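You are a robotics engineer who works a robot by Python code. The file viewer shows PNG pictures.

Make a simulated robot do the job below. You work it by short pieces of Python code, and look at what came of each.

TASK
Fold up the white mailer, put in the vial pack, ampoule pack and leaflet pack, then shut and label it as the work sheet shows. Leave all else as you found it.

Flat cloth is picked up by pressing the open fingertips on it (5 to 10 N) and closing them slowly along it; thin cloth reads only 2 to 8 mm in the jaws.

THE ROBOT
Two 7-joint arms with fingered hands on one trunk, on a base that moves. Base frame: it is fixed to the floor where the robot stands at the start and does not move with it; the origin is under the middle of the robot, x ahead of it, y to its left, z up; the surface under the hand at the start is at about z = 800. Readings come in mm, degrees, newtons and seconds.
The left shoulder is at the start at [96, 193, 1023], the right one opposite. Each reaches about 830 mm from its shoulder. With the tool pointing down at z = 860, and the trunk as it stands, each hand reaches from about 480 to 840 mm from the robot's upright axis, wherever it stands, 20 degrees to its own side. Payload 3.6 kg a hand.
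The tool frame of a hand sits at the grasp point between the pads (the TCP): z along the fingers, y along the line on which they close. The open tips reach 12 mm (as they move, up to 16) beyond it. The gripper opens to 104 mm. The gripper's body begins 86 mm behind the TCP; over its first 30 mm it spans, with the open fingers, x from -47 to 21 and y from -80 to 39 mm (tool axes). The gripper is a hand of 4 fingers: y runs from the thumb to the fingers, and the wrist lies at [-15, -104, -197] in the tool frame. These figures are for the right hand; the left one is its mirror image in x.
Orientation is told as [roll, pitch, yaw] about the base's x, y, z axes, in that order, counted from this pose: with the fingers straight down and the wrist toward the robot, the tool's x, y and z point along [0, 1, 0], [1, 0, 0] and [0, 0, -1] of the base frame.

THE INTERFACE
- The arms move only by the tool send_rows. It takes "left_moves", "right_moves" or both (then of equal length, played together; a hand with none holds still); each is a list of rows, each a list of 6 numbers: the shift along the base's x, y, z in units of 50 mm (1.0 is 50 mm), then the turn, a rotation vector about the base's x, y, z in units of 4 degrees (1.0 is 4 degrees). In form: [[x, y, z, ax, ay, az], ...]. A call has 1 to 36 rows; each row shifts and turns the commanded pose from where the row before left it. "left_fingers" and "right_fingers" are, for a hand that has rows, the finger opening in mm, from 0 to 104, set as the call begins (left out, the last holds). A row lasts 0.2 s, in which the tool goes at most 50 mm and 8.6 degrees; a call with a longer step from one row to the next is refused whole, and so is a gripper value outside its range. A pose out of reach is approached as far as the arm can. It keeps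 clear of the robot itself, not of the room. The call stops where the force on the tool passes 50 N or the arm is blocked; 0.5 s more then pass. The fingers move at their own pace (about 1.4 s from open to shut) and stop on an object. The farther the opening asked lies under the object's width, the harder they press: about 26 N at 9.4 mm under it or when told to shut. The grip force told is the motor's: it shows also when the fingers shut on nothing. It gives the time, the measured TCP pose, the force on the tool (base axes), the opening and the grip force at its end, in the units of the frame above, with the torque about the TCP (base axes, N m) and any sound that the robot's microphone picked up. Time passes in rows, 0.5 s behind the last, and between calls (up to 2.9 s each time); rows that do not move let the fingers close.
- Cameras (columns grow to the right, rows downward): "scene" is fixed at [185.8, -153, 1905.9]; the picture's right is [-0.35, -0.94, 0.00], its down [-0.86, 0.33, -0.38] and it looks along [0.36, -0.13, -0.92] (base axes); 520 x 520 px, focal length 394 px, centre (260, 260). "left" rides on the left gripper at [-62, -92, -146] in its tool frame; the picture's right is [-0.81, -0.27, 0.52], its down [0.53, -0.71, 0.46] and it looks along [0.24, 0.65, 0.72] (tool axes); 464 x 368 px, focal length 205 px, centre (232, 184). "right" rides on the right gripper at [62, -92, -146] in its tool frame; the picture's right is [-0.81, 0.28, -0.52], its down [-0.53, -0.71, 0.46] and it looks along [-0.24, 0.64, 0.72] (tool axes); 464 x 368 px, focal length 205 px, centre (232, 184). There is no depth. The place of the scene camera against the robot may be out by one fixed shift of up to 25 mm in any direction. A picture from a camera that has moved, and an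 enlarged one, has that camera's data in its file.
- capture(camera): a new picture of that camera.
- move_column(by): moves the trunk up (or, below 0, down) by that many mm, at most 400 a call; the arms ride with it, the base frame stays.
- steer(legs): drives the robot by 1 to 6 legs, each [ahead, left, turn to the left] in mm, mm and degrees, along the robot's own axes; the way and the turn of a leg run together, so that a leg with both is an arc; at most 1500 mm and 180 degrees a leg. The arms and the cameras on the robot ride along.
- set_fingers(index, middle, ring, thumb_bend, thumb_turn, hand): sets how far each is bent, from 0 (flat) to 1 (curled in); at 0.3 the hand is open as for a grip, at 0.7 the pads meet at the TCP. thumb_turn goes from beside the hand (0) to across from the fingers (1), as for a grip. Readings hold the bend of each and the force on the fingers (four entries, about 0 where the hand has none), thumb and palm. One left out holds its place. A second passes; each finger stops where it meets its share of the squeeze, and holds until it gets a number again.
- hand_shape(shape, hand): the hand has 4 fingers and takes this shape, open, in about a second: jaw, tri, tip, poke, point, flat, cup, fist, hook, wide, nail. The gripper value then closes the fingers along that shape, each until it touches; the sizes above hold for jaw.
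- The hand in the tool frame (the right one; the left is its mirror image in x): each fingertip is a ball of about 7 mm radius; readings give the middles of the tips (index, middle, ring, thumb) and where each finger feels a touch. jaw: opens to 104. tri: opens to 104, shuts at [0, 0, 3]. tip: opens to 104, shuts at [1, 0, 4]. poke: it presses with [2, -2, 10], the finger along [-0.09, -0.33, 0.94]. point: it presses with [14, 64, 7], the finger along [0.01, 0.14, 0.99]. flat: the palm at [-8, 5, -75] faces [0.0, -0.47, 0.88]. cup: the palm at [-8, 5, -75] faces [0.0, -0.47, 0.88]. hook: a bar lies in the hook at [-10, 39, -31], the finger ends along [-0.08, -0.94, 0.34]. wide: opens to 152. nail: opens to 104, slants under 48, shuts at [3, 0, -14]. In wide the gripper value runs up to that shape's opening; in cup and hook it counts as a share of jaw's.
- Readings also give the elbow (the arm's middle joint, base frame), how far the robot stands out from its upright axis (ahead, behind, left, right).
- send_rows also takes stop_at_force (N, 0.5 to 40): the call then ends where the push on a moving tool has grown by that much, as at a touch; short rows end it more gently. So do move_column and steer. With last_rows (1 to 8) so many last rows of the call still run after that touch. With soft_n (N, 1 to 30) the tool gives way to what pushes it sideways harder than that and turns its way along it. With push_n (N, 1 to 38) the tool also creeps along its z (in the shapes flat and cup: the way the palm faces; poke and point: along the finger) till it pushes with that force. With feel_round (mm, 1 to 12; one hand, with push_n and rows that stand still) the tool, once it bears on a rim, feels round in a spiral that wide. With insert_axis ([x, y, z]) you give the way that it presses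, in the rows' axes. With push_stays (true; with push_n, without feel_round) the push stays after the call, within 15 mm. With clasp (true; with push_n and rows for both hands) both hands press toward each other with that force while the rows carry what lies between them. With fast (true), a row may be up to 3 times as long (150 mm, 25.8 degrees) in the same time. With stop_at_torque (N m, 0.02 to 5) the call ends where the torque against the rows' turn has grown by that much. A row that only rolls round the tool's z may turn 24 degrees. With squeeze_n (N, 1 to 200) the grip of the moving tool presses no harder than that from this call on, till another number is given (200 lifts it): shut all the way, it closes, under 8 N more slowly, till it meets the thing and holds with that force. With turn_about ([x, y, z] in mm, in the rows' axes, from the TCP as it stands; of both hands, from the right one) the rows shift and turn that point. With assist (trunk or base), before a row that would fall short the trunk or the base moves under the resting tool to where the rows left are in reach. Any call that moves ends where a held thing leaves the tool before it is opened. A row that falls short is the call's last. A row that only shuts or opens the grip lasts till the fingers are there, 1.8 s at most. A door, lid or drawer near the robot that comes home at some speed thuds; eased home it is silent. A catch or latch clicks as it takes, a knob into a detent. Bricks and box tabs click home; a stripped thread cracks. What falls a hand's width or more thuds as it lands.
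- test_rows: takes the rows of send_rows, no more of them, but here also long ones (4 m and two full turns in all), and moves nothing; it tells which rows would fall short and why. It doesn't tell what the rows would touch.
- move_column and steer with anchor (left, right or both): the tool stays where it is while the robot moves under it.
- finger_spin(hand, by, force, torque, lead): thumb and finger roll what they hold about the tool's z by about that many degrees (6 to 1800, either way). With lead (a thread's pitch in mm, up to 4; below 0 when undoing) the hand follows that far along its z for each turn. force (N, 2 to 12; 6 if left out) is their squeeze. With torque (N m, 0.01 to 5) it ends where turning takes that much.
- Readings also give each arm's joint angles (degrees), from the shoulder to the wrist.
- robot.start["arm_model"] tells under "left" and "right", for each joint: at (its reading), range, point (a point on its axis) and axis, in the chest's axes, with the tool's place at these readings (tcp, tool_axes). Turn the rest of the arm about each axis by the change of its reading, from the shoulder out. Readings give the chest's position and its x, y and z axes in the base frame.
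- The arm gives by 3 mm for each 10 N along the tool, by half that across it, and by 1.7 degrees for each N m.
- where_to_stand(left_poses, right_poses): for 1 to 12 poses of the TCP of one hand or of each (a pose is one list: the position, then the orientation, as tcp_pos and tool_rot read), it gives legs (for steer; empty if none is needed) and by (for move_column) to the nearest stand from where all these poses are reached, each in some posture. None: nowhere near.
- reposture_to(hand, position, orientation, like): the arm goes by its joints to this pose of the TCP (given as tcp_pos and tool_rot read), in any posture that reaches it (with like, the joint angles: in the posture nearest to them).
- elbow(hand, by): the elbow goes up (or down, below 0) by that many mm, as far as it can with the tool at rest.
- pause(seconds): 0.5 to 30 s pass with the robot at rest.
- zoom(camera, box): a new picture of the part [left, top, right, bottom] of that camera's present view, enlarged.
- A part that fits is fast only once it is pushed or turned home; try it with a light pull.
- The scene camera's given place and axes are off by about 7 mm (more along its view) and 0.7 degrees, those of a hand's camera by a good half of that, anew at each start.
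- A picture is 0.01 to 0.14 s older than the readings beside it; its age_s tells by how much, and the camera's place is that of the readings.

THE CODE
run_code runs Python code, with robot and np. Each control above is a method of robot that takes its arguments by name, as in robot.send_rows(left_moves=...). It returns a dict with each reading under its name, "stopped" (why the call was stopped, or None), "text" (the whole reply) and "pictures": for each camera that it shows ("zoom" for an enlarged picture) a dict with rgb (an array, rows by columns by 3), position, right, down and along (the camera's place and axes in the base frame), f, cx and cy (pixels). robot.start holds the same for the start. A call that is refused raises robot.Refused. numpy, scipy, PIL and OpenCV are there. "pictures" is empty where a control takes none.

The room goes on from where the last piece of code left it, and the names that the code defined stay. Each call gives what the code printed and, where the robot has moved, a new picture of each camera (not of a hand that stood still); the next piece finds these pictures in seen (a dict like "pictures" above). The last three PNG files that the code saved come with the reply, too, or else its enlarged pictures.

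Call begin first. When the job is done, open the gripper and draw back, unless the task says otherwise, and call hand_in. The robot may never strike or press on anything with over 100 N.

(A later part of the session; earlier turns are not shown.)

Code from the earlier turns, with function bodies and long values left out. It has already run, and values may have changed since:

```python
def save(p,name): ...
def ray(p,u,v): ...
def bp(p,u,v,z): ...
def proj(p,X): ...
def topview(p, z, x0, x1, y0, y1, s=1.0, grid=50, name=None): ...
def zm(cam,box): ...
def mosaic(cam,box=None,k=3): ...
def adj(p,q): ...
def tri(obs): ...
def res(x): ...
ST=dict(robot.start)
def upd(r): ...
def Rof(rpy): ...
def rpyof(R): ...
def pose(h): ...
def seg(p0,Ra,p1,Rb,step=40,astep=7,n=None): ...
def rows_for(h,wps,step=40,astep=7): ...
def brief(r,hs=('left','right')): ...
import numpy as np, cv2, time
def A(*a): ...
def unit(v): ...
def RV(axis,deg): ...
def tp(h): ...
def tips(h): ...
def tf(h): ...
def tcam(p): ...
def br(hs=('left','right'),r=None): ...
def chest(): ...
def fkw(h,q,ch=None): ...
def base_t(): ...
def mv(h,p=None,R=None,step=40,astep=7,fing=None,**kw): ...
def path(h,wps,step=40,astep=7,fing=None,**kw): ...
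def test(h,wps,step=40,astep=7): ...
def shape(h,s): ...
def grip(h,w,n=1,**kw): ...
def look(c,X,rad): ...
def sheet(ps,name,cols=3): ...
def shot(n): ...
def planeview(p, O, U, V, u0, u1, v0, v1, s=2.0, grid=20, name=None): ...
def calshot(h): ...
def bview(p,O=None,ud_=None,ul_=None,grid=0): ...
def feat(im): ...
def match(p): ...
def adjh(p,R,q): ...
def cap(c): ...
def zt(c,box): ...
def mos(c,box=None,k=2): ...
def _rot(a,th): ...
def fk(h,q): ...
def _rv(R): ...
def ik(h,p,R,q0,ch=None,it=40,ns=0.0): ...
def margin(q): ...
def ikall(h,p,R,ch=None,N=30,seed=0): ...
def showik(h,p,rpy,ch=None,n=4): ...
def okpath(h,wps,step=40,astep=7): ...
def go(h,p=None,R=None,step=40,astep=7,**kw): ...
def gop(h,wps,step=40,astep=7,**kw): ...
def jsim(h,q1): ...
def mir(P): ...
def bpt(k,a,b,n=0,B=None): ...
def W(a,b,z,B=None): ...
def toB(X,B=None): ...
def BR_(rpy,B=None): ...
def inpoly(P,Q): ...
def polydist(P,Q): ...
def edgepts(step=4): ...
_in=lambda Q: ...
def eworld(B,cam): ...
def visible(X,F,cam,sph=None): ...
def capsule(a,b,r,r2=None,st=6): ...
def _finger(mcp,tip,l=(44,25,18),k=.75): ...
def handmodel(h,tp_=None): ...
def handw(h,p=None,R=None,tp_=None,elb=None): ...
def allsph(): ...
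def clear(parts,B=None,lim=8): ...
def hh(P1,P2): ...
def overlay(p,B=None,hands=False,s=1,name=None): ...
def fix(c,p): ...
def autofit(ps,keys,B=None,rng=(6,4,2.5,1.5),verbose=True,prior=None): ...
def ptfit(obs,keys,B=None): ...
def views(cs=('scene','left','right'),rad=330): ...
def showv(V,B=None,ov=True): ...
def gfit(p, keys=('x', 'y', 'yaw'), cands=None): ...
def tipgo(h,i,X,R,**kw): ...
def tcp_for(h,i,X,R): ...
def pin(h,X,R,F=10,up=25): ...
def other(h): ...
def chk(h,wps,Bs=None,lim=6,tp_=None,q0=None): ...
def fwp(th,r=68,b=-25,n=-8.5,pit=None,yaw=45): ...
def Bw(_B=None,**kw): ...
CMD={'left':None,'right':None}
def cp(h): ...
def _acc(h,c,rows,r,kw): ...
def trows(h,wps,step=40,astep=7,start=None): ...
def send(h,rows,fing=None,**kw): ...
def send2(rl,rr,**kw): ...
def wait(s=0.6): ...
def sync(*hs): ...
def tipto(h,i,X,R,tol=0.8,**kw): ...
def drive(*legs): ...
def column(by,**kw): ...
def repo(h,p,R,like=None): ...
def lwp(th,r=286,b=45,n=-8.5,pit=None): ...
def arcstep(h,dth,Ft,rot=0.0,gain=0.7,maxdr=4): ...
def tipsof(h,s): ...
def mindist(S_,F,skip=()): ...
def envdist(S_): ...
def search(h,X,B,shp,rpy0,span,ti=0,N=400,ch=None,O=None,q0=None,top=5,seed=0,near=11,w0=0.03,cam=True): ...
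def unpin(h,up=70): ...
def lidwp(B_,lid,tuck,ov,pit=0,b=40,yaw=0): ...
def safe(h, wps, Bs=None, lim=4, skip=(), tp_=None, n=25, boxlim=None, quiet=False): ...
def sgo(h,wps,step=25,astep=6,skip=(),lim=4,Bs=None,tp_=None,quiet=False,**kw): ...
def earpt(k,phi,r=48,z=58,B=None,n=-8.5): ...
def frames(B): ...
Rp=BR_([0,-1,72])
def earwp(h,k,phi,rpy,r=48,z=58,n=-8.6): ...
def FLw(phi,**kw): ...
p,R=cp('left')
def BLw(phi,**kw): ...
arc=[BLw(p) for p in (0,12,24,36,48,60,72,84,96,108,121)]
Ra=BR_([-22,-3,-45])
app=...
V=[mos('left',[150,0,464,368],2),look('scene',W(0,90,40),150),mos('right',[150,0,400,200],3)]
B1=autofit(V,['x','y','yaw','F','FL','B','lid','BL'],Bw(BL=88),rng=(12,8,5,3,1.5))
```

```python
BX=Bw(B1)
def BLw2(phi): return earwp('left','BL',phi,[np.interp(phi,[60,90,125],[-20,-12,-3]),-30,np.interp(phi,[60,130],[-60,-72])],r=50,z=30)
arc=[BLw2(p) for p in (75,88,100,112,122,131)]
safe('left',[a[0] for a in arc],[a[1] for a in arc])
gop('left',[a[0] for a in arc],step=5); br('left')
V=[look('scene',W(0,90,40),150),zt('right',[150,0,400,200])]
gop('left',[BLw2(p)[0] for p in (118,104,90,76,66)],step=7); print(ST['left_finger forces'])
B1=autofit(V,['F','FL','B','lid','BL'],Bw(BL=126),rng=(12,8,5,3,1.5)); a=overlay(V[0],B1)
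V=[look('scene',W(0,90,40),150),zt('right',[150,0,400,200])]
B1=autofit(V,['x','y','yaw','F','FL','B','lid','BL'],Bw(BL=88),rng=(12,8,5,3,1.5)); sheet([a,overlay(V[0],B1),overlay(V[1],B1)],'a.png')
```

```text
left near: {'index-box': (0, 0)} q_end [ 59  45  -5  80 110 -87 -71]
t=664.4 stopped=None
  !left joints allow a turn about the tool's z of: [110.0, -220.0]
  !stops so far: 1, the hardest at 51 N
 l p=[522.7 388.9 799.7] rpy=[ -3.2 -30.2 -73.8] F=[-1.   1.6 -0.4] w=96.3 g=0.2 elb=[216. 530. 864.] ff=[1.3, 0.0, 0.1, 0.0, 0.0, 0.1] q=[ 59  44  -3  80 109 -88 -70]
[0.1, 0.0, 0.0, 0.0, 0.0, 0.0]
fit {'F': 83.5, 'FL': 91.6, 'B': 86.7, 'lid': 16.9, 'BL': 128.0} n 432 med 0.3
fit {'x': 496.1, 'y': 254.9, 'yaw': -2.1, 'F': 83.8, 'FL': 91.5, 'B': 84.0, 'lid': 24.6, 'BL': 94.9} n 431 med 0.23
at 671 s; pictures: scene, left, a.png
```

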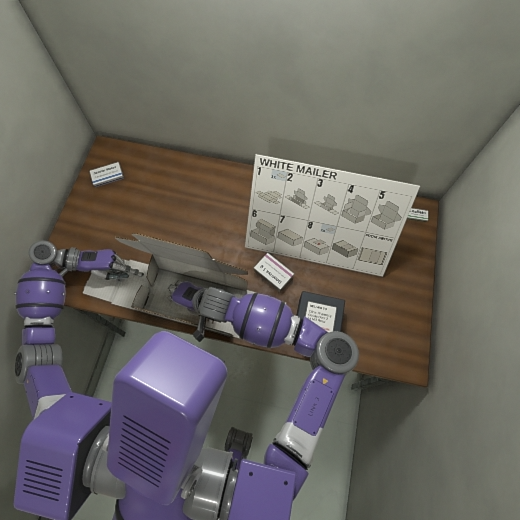

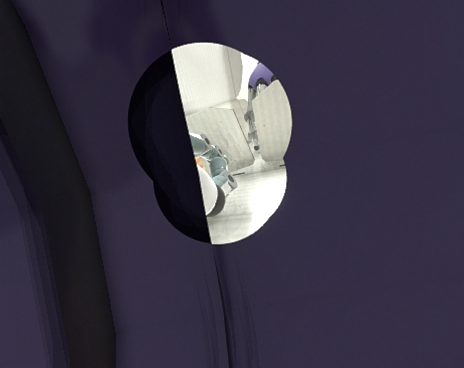

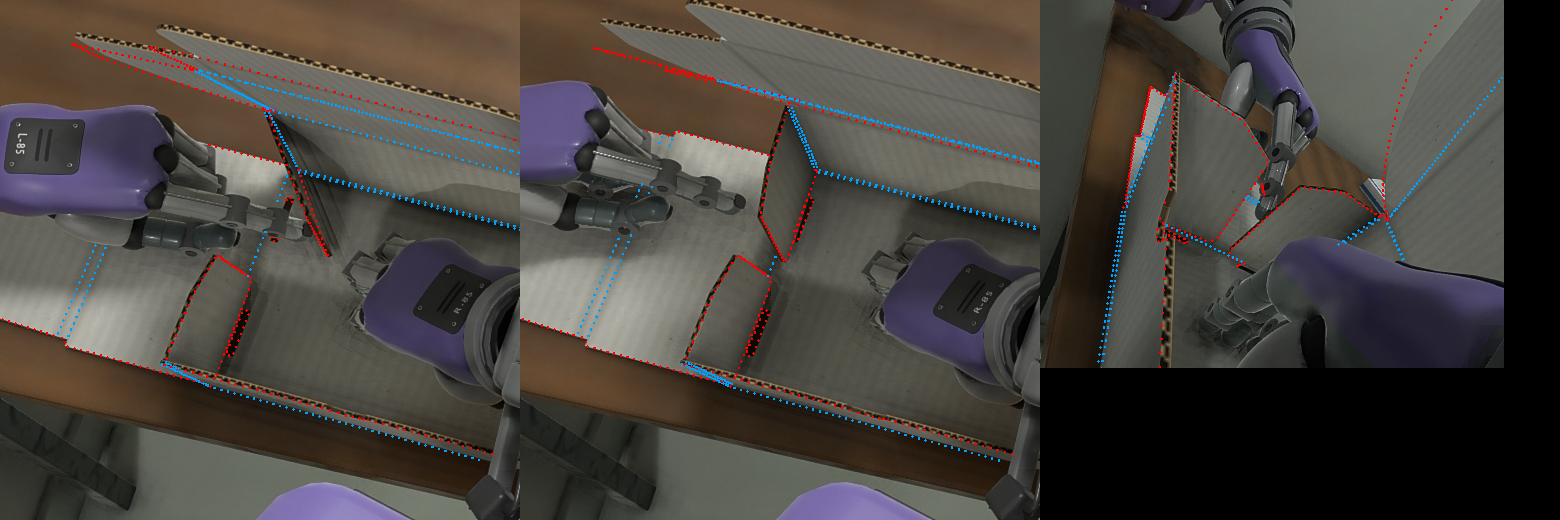

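```python
BX=Bw(B1,lid=13.5)
p,R=cp('left'); sgo('left',[(p+[-5,18,10],R),tcp_for('left',0,W(-30,190,120),BR_([0,-15,-45]))])
unpin('right',20)
sgo('right',[(W(-27,-28,115),Rp),(W(-40,-190,150),BR_([0,-5,55]))],step=15)
shape('left','jaw'); shape('right','point'); sync('left','right')
RpL=BR_([0,-1,-72])
sgo('left',[(W(-30,120,125),BR_([0,-3,-65])),(W(-27,25,115),RpL),(W(-24,25,50),RpL)],step=15); sync('left')
pin('left',W(-24,25,0),RpL,F=20); print(clear(handw('left'),lim=12))
def BRw(phi,r=53,z=28,n=-8.6): return earwp('right','BR',phi,[-np.interp(phi,[0,30,90,125],[-25,-22,-10,-3]),np.interp(phi,[0,30,90],[-10,-20,-30]),np.interp(phi,[0,60,130],[80,72,74])],r=r,z=z,n=n)
def FRw(phi,r=53,z=26,n=-8.6): return earwp('right','FR',phi,[0,-30,np.interp(phi,[0,125],[62,85])],r=r,z=z,n=n)
for f in(BRw,FRw):
    arc=[f(p) for p in (0,30,60,90,128)]; chk('right',[a[0] for a in arc],[a[1] for a in arc],lim=8)
    print([round(envdist(np.concatenate(list(handw('right',*a[0]).values())))) for a in arc])
```

```text
left near: {} q_end [ 22  65  38 109 106 -79 -38]
right near: {} q_end [124  54 -71 131  84 -66  27]
left near: {'thumb-box': (11, 2)} q_end [ 81  56 -37 116  92 -78 -26]
t=699.8 stopped=None
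  !left joints allow a turn about the tool's z of: [160.0, -170.0]
  !stops so far: 1, the hardest at 51 N
 l p=[473.8 281.9 811.3] rpy=[  0.4  -2.1 -74.4] F=[-2.4  1.9 19.5] w=100.8 g=0.0 elb=[234. 554. 911.] ff=[0.0, 13.3, 0.0, 0.0, 6.9, 0.0] q=[ 71  52 -31 115  86 -78 -31]
[[-12.3 -31.4   9.3]
 [  5.1 -26.9   7.9]
 [ 19.8 -22.6  11.1]
 [-40.7  83.7   5.6]]
{'index-base': 0.9, 'index-table': 4.2, 'middle-base': -0.5, 'middle-table': 2.8, 'ring-base': 2.7, 'ring-table': 6.0, 'thumb-base': -3.3, 'thumb-FL': 8.7, 'thumb-table': -0.0}
0 err0 [108  33 -75  59 127 -79 -53] elb [ 365. -214.  985.] {'index-BR': 0.2} (135, 'index', 'ring')
1 err0 [ 98  43 -69  78 129 -65 -54] elb [ 321. -264.  956.] {'index-BR': 0.2} (122, 'index', 'index')
2 err0 [ 91  51 -66  95 125 -48 -51] elb [ 284. -295.  946.] {'index-BR': 0.2} (98, 'index', 'index')
3 err0 [ 86  51 -65 102 120 -38 -52] elb [ 274. -297.  933.] {'index-BR': 0.2} (70, 'index', 'index')
4 err0 [ 90  48 -70 106 107 -29 -42] elb [ 289. -286.  937.] {'index-BR': 0.2} (42, 'index', 'middle')
[-6, -8, -4, -8, 5]
0 err0 [ 80  76 -79 139  33 -11  28] elb [ 174. -367.  992.] {'index-FR': -0.1} (126, 'index', 'index')
1 err0 [ 128   69 -125  130   71    2   -3] elb [ 231. -354. 1049.] {'index-FR': 0.2} (112, 'index', 'index')
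2 err0 [ 144   55 -144  121   60   15   16] elb [ 289. -315. 1100.] {'index-FR': 0.2} (91, 'index', 'index')
3 err0 [ 143   47 -142  114   50   20   29] elb [ 320. -285. 1108.] {'index-FR': 0.2} (64, 'index', 'index')
4 err0 [ 140   40 -139  109   42   23   38] elb [ 346. -255. 1106.] {'index-FR': 0.2} (31, 'index', 'index')
[20, 17, -2, -1, 4]
at 700 s; pictures: scene, right, left
```

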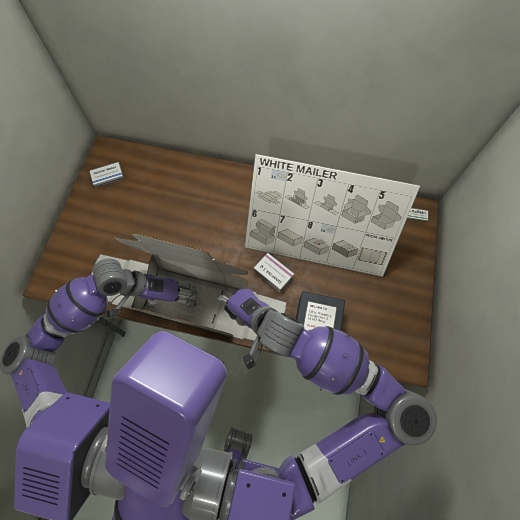

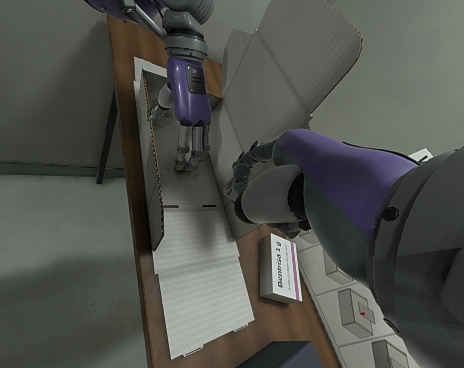

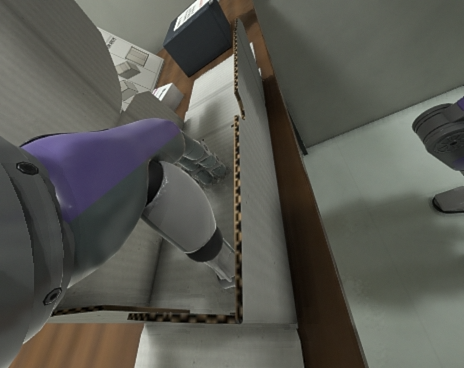

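```python
vp=np.array([bp(cap('scene'),u,v,832.5) for u,v in [(254,266),(270,253),(294,272),(279,287)]]); print(vp)
for k,cs in (('BR',((0,[20,-3,75]),(30,[18,-8,70]),(75,[8,-14,70]),(128,[0,-16,72]))),('FR',((0,[0,-15,65]),(60,[0,-15,75]),(128,[0,-15,85])))):
    for phi,c in cs:
        X,B=earpt(k,phi,53,34); print(k,phi); search('right',X,B,'point',c,[15,15,20],top=1,N=240,w0=0.08,near=20)
```

```text
[[628.5  78.  832.5]
 [679.5  41.5 832.5]
 [637.  -39.4 832.5]
 [582.3  -6.5 832.5]]
BR 0
  s33 rpy [27.  5. 77.] q [112  29 -74  60 116 -86 -36] elb [ 377. -199. 1005.] hand 9 arm 40 other 143
BR 30
  s34 rpy [37. -6. 48.] q [ 87  50 -55  98 107 -58  -4] elb [ 281. -293.  937.] hand 12 arm 17 other 142
BR 75
  s33 rpy [ 34. -14.  42.] q [100  59 -82 114 104 -27   2] elb [ 267. -323.  985.] hand 12 arm 25 other 105
BR 128
  s35 rpy [-16. -33.  71.] q [ 92  53 -81 122  23 -19  30] elb [ 276. -304.  951.] hand 12 arm 15 other 50
FR 0
  s29 rpy [-29. -47.  84.] q [ 18  50 -16 130 118 -21 -99] elb [  65. -304.  852.] hand 10 arm 40 other 149
FR 60
  s34 rpy [-16. -39.  75.] q [ 73  68 -69 128  57  -3 -10] elb [ 195. -349.  953.] hand 11 arm 29 other 109
FR 128
  s34 rpy [ 28. -16.  74.] q [ 99  44 -74 100 121 -52 -31] elb [ 319. -268.  960.] hand 12 arm 16 other 42
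at 700 s; pictures: none, as the robot has not moved
```

```python
def BRw(phi,r=53,z=34,n=-8.6): return earwp('right','BR',phi,[np.interp(phi,[0,30,90,128],[27,24,8,0]),np.interp(phi,[0,30,90],[5,0,-10]),np.interp(phi,[0,60,130],[76,72,76])],r=r,z=z,n=n)
def FRw(phi,r=53,z=30,n=-8.6): return earwp('right','FR',phi,[np.interp(phi,[0,60],[-8,0]),-10,np.interp(phi,[0,125],[72,88])],r=r,z=z,n=n)
for f in(BRw,FRw):
    arc=[f(p) for p in (0,15,30,60,90,110,128)]; chk('right',[a[0] for a in arc],[a[1] for a in arc],lim=8)
    print([round(envdist(np.concatenate(list(handw('right',*a[0]).values())))) for a in arc])
app=[tcp_for('right',0,W(30,-200,110),BR_([12,0,68])),tcp_for('right',0,W(92,-196,70),BR_([24,5,76])),tcp_for('right',0,W(92,-165,42),BR_([27,5,76])),BRw(0,n=-17)[0]]
safe('right',app)
```

```text
0 err0 [114  31 -79  61 119 -83 -36] elb [ 376. -204. 1014.] {'index-BR': 0.2} (135, 'index', 'ring')
1 err0 [112  36 -77  71 118 -78 -34] elb [ 362. -229. 1007.] {'index-BR': 0.2} (131, 'index', 'ring')
2 err0 [110  40 -76  79 117 -73 -31] elb [ 348. -248. 1000.] {'index-BR': 0.2} (122, 'index', 'index')
3 err0 [107  47 -75  96 110 -60 -25] elb [ 322. -279.  996.] {'index-BR': 0.2} (98, 'index', 'index')
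4 err0 [106  49 -76 105 102 -51 -23] elb [ 315. -285.  991.] {'index-BR': -0.5} (71, 'index', 'index')
5 err0 [107  46 -77 108  95 -49 -18] elb [ 323. -277.  993.] {'index-BR': -0.8} (54, 'index', 'index')
6 err0 [108  44 -78 108  90 -48 -16] elb [ 332. -267.  993.] {'index-BR': -0.2, 'ring-WR': 7.2, 'palm-WR': 7.0} (43, 'index', 'middle')
[5, 11, 12, 26, 34, 34, 34]
0 err0 [105  70 -83 142  64 -41   6] elb [ 226. -353. 1015.] {'index-FR': -0.6} (126, 'index', 'index')
1 err0 [107  68 -84 136  75 -40  -4] elb [ 234. -349. 1017.] {'index-FR': -1.5} (120, 'index', 'index')
2 err0 [108  66 -83 130  84 -41 -12] elb [ 247. -343. 1017.] {'index-FR': -2.1} (112, 'index', 'index')
3 err0 [109  59 -83 120  98 -44 -24] elb [ 279. -321. 1012.] {'index-FR': -2.4} (91, 'index', 'index')
4 err0 [109  52 -82 113 100 -47 -28] elb [ 306. -298. 1006.] {'index-FR': -1.3} (65, 'index', 'index')
5 err0 [109  48 -81 111 101 -48 -30] elb [ 320. -283. 1002.] {'index-FR': -0.4} (46, 'index', 'index')
6 err0 [109  45 -81 110 100 -49 -30] elb [ 330. -271.  999.] {'index-FR': 0.2} (32, 'index', 'index')
[24, 25, 27, 29, 31, 31, 30]
right near: {'index-env': (4, 2), 'index-box': (9, 3), 'ring-env': (10, 3)} q_end [113  28 -75  58 116 -85 -37]
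at 700 s; pictures: none, as the robot has not moved
```

```python
gop('right',app,step=12); sync('right'); print(clear(handw('right'),lim=14))
arc=[BRw(p) for p in (0,12,24,36,48,60,72,84,96,108,118,126)]
gop('right',[a[0] for a in arc[:5]],step=5); br('right')
gop('right',[a[0] for a in arc[5:]],step=5); br()
V=[look('scene',W(0,-90,40),150),cap('left')]
gop('right',[BRw(p)[0] for p in (112,98,84,72,62)],step=7); print(ST['right_finger forces'])
B1=autofit(V,['F','B','lid','BR'],Bw(BR=124),rng=(12,8,5,3,1.5)); a=overlay(V[0],B1)
V=[look('scene',W(0,-90,40),150),zt('left',[130,0,380,200]),cap('right')]
B1=autofit(V,['x','y','yaw','F','B','lid','BR'],Bw(BR=90,B=86),rng=(12,8,5,3,1.5)); sheet([a,overlay(V[0],B1),overlay(V[1],B1),overlay(V[2],B1)],'a.png',2)
```

```text
{'index-BR': 8.3}
t=710.0 stopped=None
  !right joints allow a turn about the tool's z of: [220.0, -80.0]
  !stops so far: 1, the hardest at 51 N
 r p=[521.2  43.8 828.5] rpy=[19.2 -2.6 71. ] F=[ 0.5 -1.3  0.1] w=96.1 g=0.1 elb=[ 335. -266.  993.] ff=[1.4, 0.0, 0.1, 0.0, 0.1, 0.1] q=[107  44 -74  90 112 -66 -28]
t=715.1 stopped=None
  !right joints allow a turn about the tool's z of: [170.0, -160.0]
  !stops so far: 1, the hardest at 51 N
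 l p=[474.  282.  811.6] rpy=[  0.5  -2.  -74.5] F=[-2.1  4.  20. ] w=92.5 g=0.0 elb=[238. 552. 910.] ff=[0.0, 12.4, 0.1, 0.0, 7.4, 0.1] q=[ 71  52 -31 115  86 -78 -31]
 r p=[514.2 112.5 828.4] rpy=[ 0.6 -9.8 73.6] F=[-0.1 -2.2  0.2] w=96.1 g=0.0 elb=[ 336. -264.  992.] ff=[1.4, 0.1, 0.0, 0.0, 0.0, 0.1] q=[108  44 -78 107  90 -48 -16]
[0.0, 0.0, 0.0, 0.1, 0.1, 0.0]
fit {'F': 84.6, 'B': 86.9, 'lid': 15.1, 'BR': 131.9} n 492 med 0.58
fit {'x': 495.8, 'y': 255.1, 'yaw': -1.6, 'F': 82.5, 'B': 87.0, 'lid': 13.0, 'BR': 96.4} n 686 med 0.41
at 723 s; pictures: scene, right, left, a.png
```

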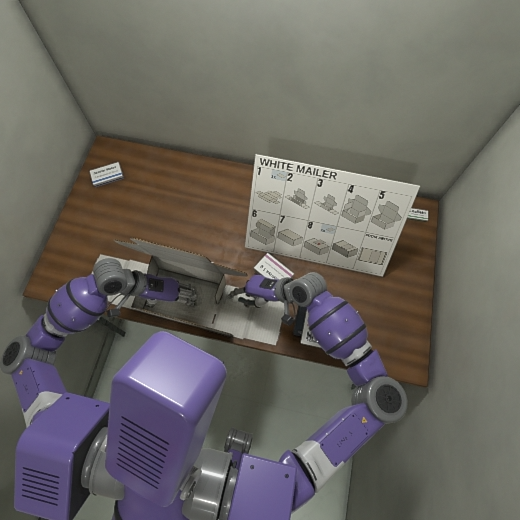

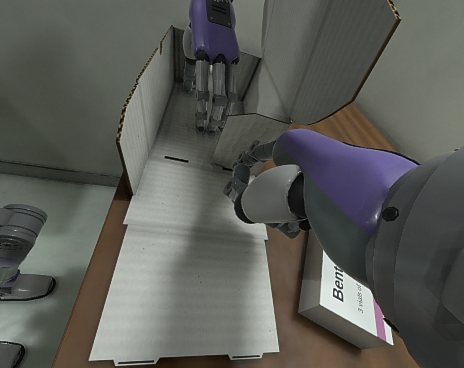

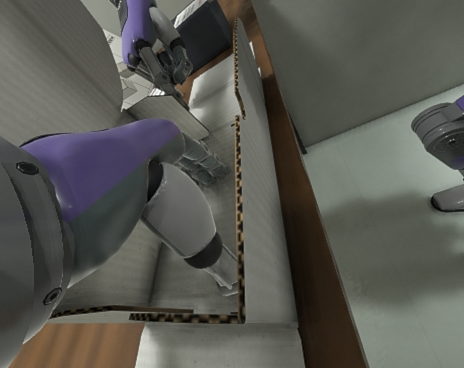

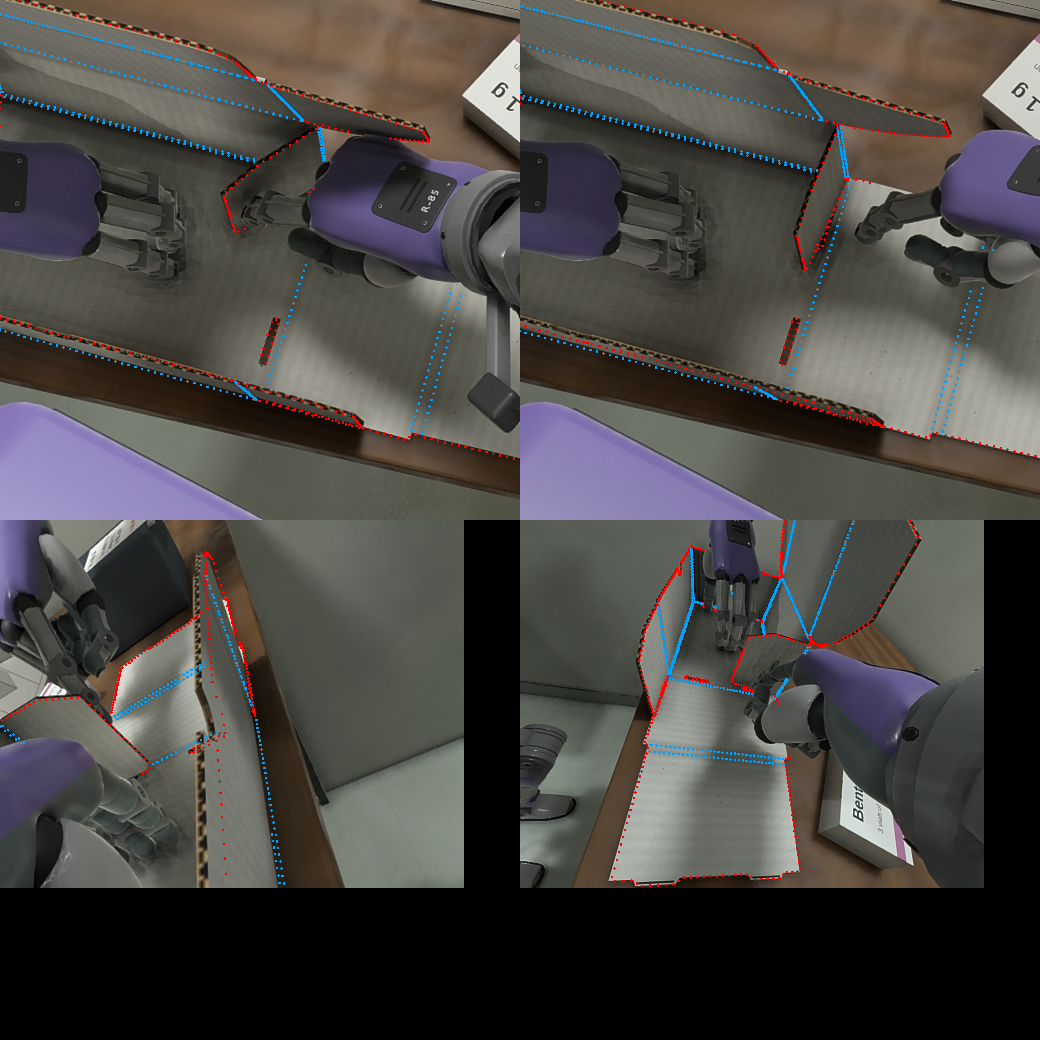

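```python
BX=Bw(B1,F=85.5,yaw=-1.8)
def FRw(phi,r=53,z=30,n=-9.5): return earwp('right','FR',phi,[np.interp(phi,[0,60],[-8,0]),-10,np.interp(phi,[0,125],[78,88])],r=r,z=z,n=n)
app=[tcp_for('right',0,W(10,-195,45),BR_([5,-8,76])),tcp_for('right',0,W(-92,-195,36),BR_([-8,-8,82])),FRw(0,n=-19)[0]]
sgo('right',app,step=12); sync('right'); br('right')
arc=[FRw(p) for p in (0,12,24,36,48,60,72,84,96,108,116,121)]
gop('right',[a[0] for a in arc[:5]],step=5); br('right')
gop('right',[a[0] for a in arc[5:]],step=5); br()
V=[look('scene',W(0,-90,40),150),cap('right')]
gop('right',[FRw(p)[0] for p in (108,96,84,72,62)],step=7); print(ST['right_finger forces'])
B1=autofit(V,['F','FR'],Bw(FR=121),rng=(12,8,5,3,1.5)); a=overlay(V[0],B1)
V=[look('scene',W(0,-90,40),150),zt('left',[130,0,380,200]),cap('right')]
B1=autofit(V,['x','y','yaw','F','B','lid','BR','FR'],Bw(FR=89),rng=(10,6,3,1.5)); sheet([a,overlay(V[0],B1),overlay(V[1],B1),overlay(V[2],B1)],'a.png',2)
```

```text
right near: {'index-box': (10, 2)} q_end [ 96  70 -74 139  75 -43 -10]
t=730.2 stopped=None
  !stops so far: 1, the hardest at 51 N
 r p=[401.   37.8 819.1] rpy=[-8.2 -9.7 76.1] F=[-0.2  0.7 -0.2] w=0.1 g=0.1 elb=[ 229. -351. 1003.] ff=[0.0, 0.0, 0.1, 0.1, 0.1, 0.0] q=[ 99  69 -76 139  74 -43  -8]
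t=734.1 stopped=None
  !right joints allow a turn about the tool's z of: [160.0, -170.0]
  !stops so far: 1, the hardest at 51 N
 r p=[455.5  46.1 825.2] rpy=[ -1.4 -10.1  80.6] F=[-0.8 -0.3 -0.9] w=96.4 g=0.0 elb=[ 271. -322.  999.] ff=[1.5, 0.1, 0.0, 0.0, 0.1, 0.0] q=[103  60 -75 120  98 -48 -29]
t=738.8 stopped=None
  !right joints allow a turn about the tool's z of: [170.0, -160.0]
  !stops so far: 1, the hardest at 51 N
 l p=[473.3 281.  811.6] rpy=[  0.5  -1.9 -74.5] F=[-0.6  1.2 19.7] w=92.1 g=0.1 elb=[241. 551. 909.] ff=[0.0, 11.5, 0.0, 0.0, 9.3, 0.0] q=[ 71  52 -31 115  86 -78 -31]
 r p=[481.9 105.9 826.8] rpy=[  0.  -10.4  85.8] F=[ 0.3 -1.5  0.9] w=96.4 g=0.0 elb=[ 325. -272.  983.] ff=[1.1, 0.0, 0.1, 0.0, 0.2, 0.2] q=[105  45 -75 109  99 -52 -31]
[0.1, 0.0, 0.1, 0.1, 0.0, 0.1]
fit {'F': 88.5, 'FR': 126.2} n 485 med 0.45
fit {'x': 495.8, 'y': 255.1, 'yaw': -1.7, 'F': 86.5, 'B': 86.8, 'lid': 13.4, 'BR': 96.1, 'FR': 89.6} n 703 med 0.22
at 746 s; pictures: scene, right, a.png
```

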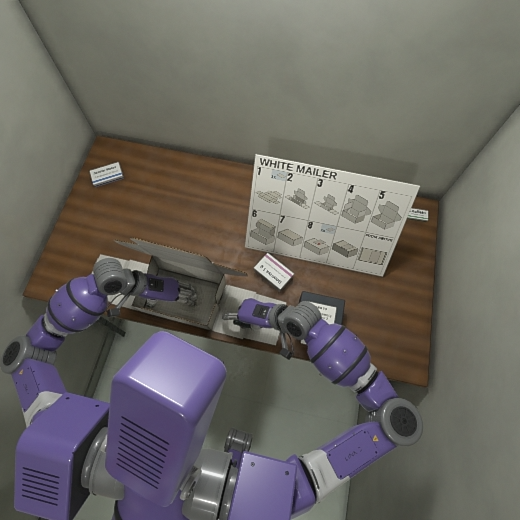

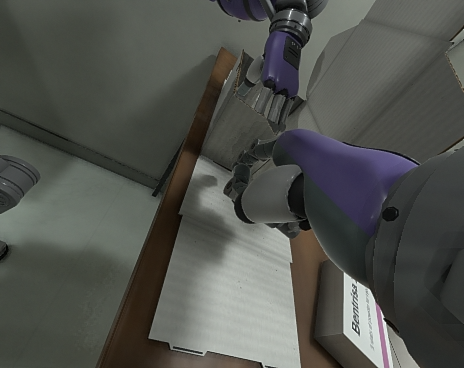

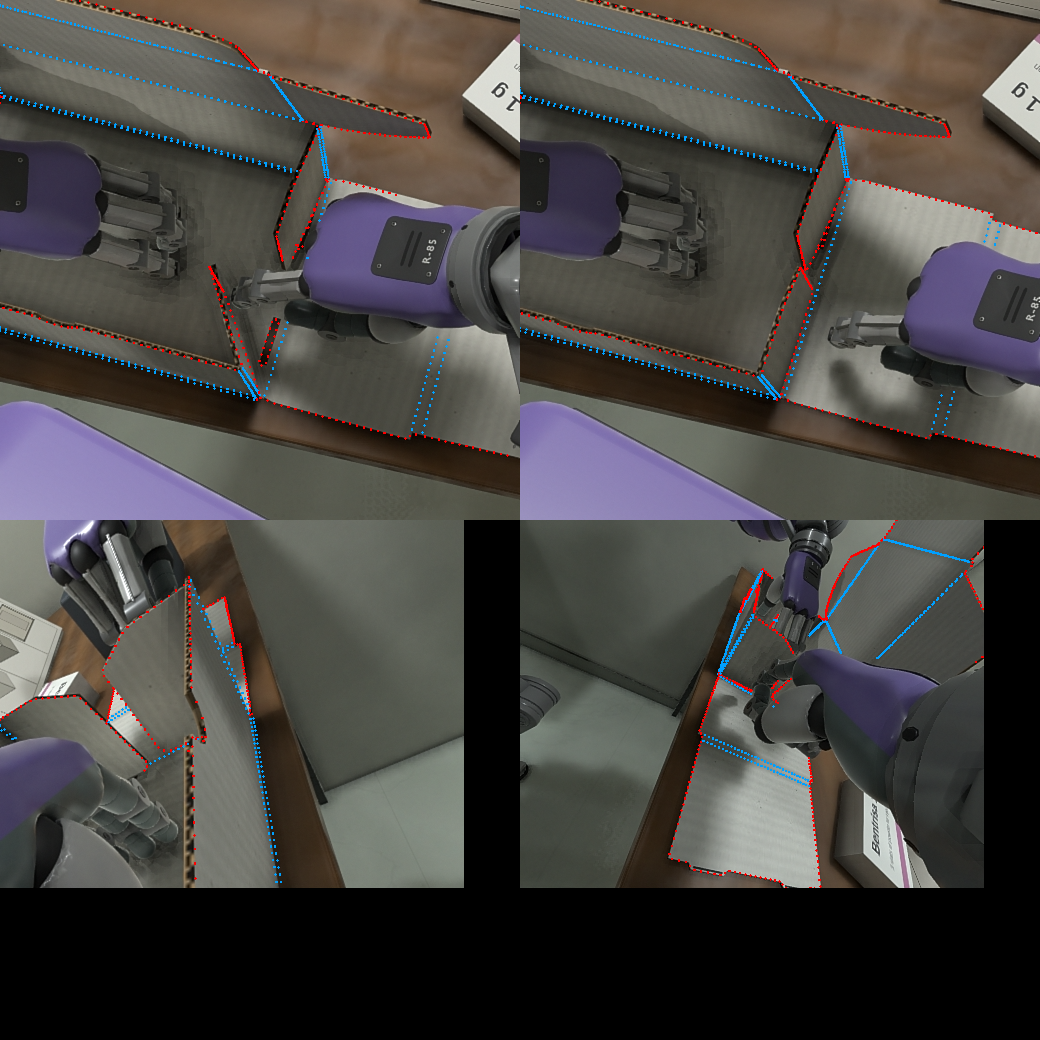

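```python
BX=Bw(B1)
p,R=cp('right'); sgo('right',[(p+[0,-30,50],R),(A(470,0,990),Rof([0,-5,50]))])
unpin('left',12)
for yw in (-84,-88,-92,-96):
    print(yw,clear(handw('left',W(-45,0,24),BR_([0,0,yw])),lim=14))
S1=mos('scene',[60,280,330,380],3)
e=[]
topview(S1,800,370,450,-80,600,2,20,'a.png')
```

```text
right near: {} q_end [125  62 -66 125  94 -69  15]
-84 {'index-base': 13.4, 'index-F': 13.3, 'middle-base': 11.9, 'thumb-F': 4.8}
-88 {'index-base': 13.4, 'index-F': 10.7, 'middle-base': 11.9, 'thumb-F': 7.9}
-92 {'index-base': 13.4, 'index-F': 7.6, 'middle-base': 11.9, 'thumb-F': 11.2}
-96 {'index-base': 13.4, 'index-F': 3.5, 'middle-base': 11.9}
at 755 s; pictures: scene, right, left, a.png
```

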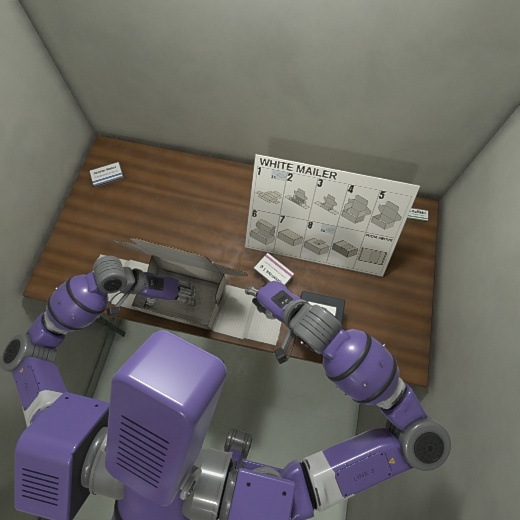

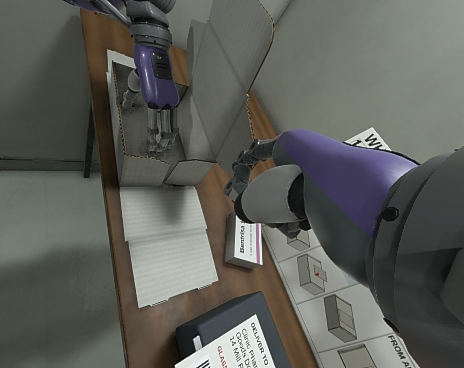

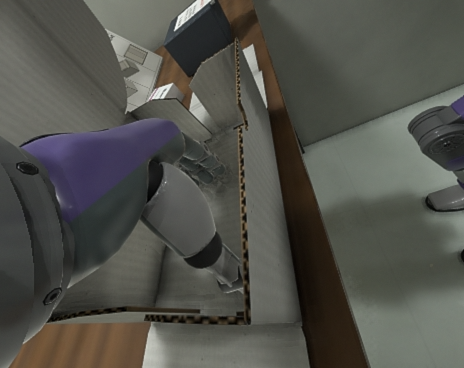

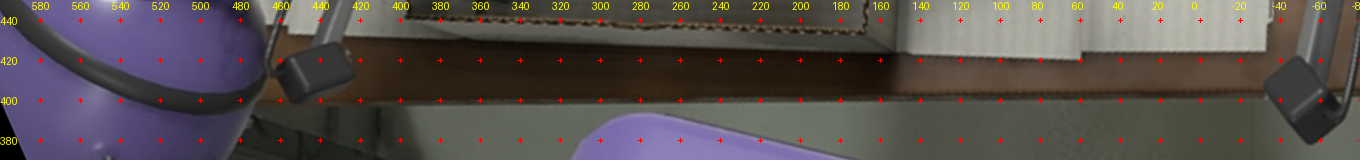

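```python
sgo('right',[(A(490,50,990),Rof([0,-5,40]))])
gop('left',[(W(-35,0,24),BR_([0,0,-90])),(W(-53,0,24),BR_([0,0,-90]))],step=8)
gop('left',[(A(452-54.3,257,826),Rof([0,0,-90]))],step=3); wait()
gop('left',[(A(452-30,262,826),Rof([0,0,-85]))],step=6); wait(); br()
V=[look('scene',A(470,255,850),310),zt('left',[130,0,464,368]),cap('right')]
B1=autofit(V,['x','y','yaw','F','B'],Bw(x=452,y=256,yaw=0),rng=(10,6,3,1.5)); sheet([overlay(v,B1) for v in V],'a.png')
```

```text
right near: {'index-box': (9, 0)} q_end [128  51 -69 125  81 -73  36]
t=769.2 stopped=None
  !stops so far: 1, the hardest at 51 N
 l p=[420.1 261.6 829.3] rpy=[  0.    0.1 -84.9] F=[0.2 0.  0.1] w=93.2 g=0.1 elb=[237. 557. 915.] ff=[0.0, 0.0, 0.0, 0.0, 0.1, 0.1] q=[ 72  53 -31 124  91 -84 -31]
 r p=[490.7  55.  990.8] rpy=[ 0.2 -5.1 40.2] F=[ 0.3 -0.1  0.2] w=96.4 g=0.2 elb=[ 319. -292. 1077.] ff=[0.0, 0.0, 0.0, 0.1, 0.0, 0.0] q=[128  50 -68 124  82 -74  36]
fit {'x': 456.5, 'y': 256.8, 'yaw': -1.8, 'F': 81.2, 'B': 86.8} n 704 med 0.46
at 771 s; pictures: scene, right, left, a.png
```

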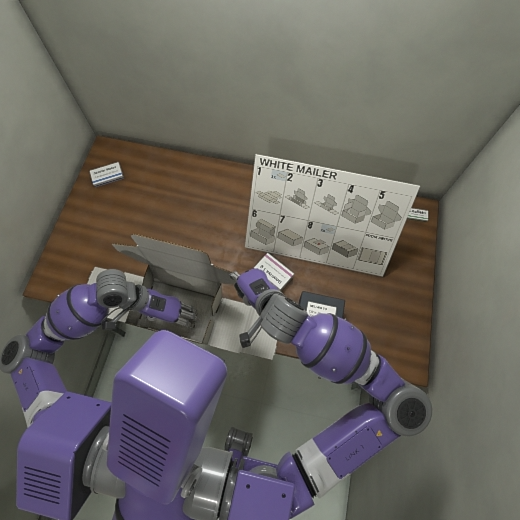

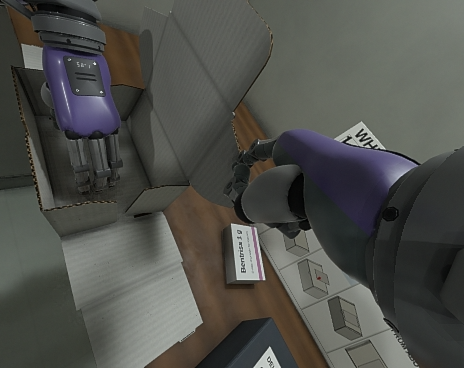

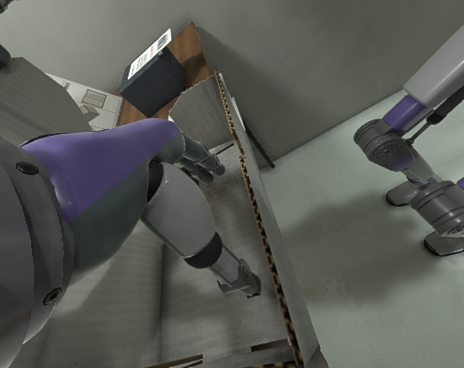

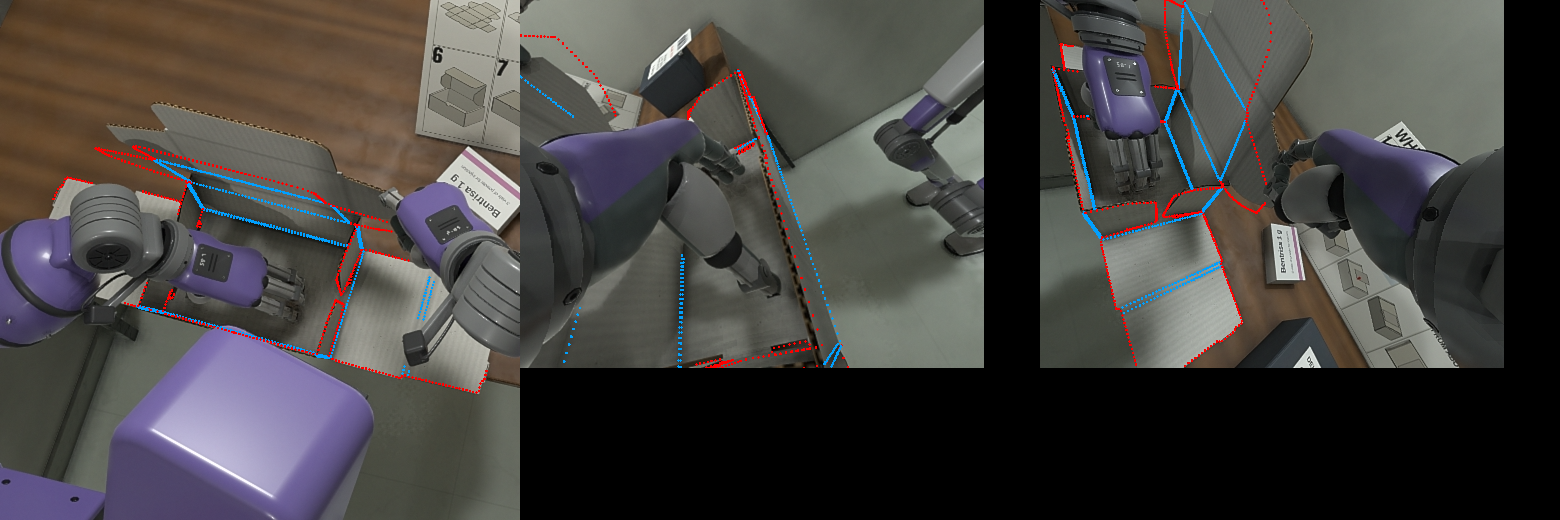

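```python
V=[mos('scene',[80,190,300,360],3),mos('left',None,2),mos('right',[0,0,330,368],2)]
for b0,l0 in((80,13),(86,3),(76,13)):
    B1=autofit(V,['x','y','yaw','F','B','lid','WR'],Bw(x=456.5,y=256.8,yaw=-1.8,F=82,B=b0,lid=l0),rng=(10,6,3,1.5))
print(clear(handw('right'),B1,25)); showv(V,B1)
```

```text
fit {'x': 456.5, 'y': 256.3, 'yaw': -1.8, 'F': 81.3, 'B': 78.9, 'lid': 11.7, 'WR': -0.6} n 944 med 0.46
fit {'x': 456.6, 'y': 256.3, 'yaw': -1.8, 'F': 81.3, 'B': 78.9, 'lid': 11.7, 'WR': -0.6} n 944 med 0.46
fit {'x': 456.6, 'y': 256.3, 'yaw': -1.8, 'F': 81.3, 'B': 79.0, 'lid': 11.7, 'WR': -0.7} n 947 med 0.46
{'index-WR': 0.6}
at 783 s; pictures: v0.png, v1.png, v2.png
```

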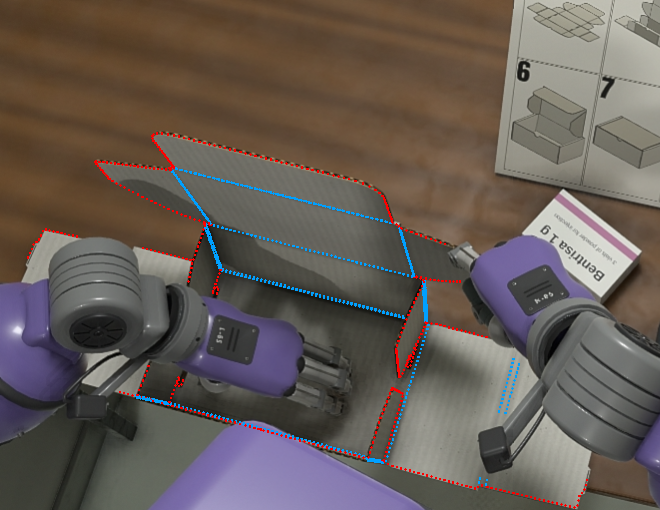

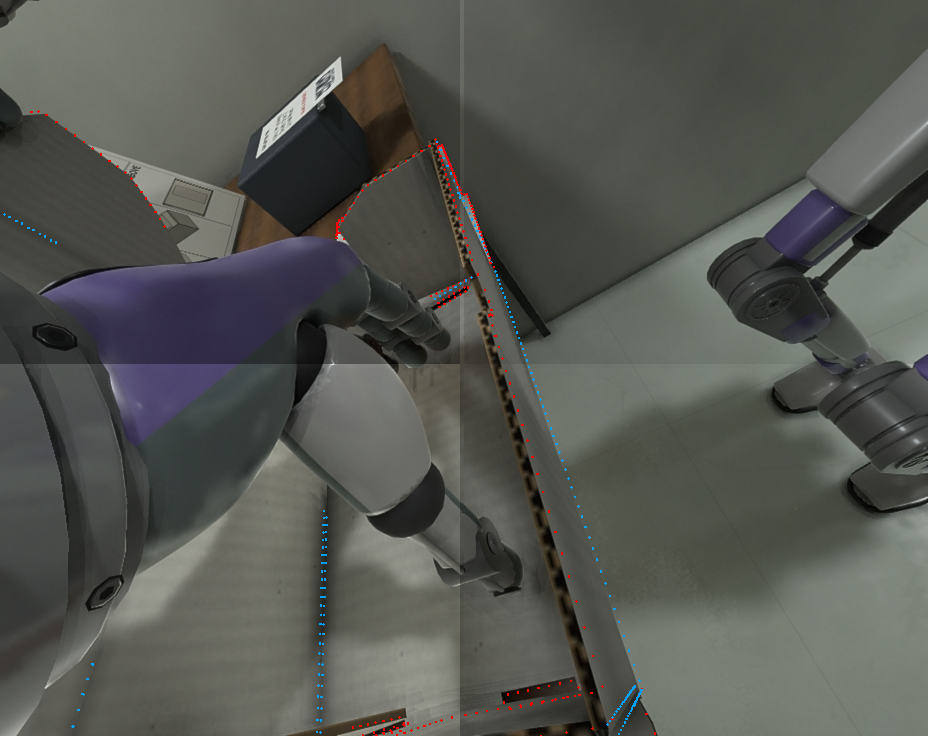

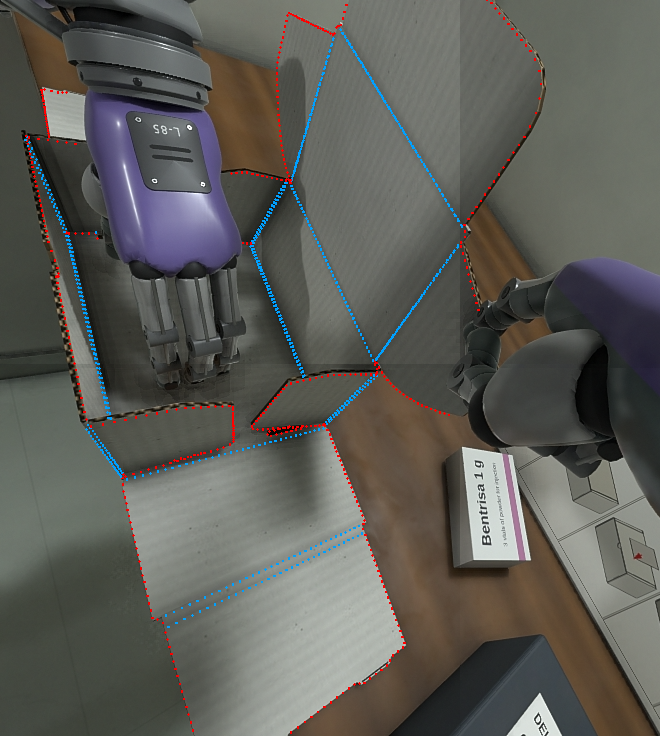

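```python
BX=Bw(B1,WR=0)
p,R=cp('right'); gop('right',[(p+[-40,-10,0],R)],step=6); gop('right',[(A(450,-10,990),Rof([0,-5,45]))],step=15)
gop('left',[(W(-22,15,30),BR_([0,-1,-76]))],step=8)
r=upd(robot.steer(legs=[[-125,0,0]],anchor='left')); CMD.update(left=None,right=None); print(base_t()); sync('left','right'); br()
V=[mos('scene',[80,190,300,360],3),mos('left',None,2),mos('right',[0,0,330,368],2)]
B1=autofit(V,['x','y','yaw','F','B','lid','FR','BR','FL','BL'],Bw(B=85,lid=13),rng=(10,6,3,1.5)); showv(V,B1)
```

```text
(array([-118.2,  123.7]), 0.10000000000000142)
t=795.4 stopped=None
  !stops so far: 1, the hardest at 51 N
 l p=[432.8 271.7 833.1] rpy=[  0.1  -0.7 -78. ] F=[-1.   0.6  0.2] w=93.2 g=0.1 elb=[184. 498. 921.] ff=[0.1, 0.0, 0.0, 0.0, 0.0, 0.1] q=[ 87  39 -36  92  86 -87 -41]
 r p=[323.   -7.3 989. ] rpy=[ 0.3 -5.2 44.9] F=[-0.7 -1.2  0. ] w=96.4 g=0.2 elb=[ 126. -344. 1072.] ff=[0.0, 0.1, 0.0, 0.0, 0.0, 0.0] q=[125  66 -64 131  92 -71  24]
fit {'x': 456.4, 'y': 256.0, 'yaw': -1.8, 'F': 82.0, 'B': 80.0, 'lid': 18.4, 'FR': 88.9, 'BR': 96.4, 'FL': 91.6, 'BL': 95.5} n 1046 med 0.31
at 806 s; pictures: scene, right, left, v0.png, v1.png, v2.png
```

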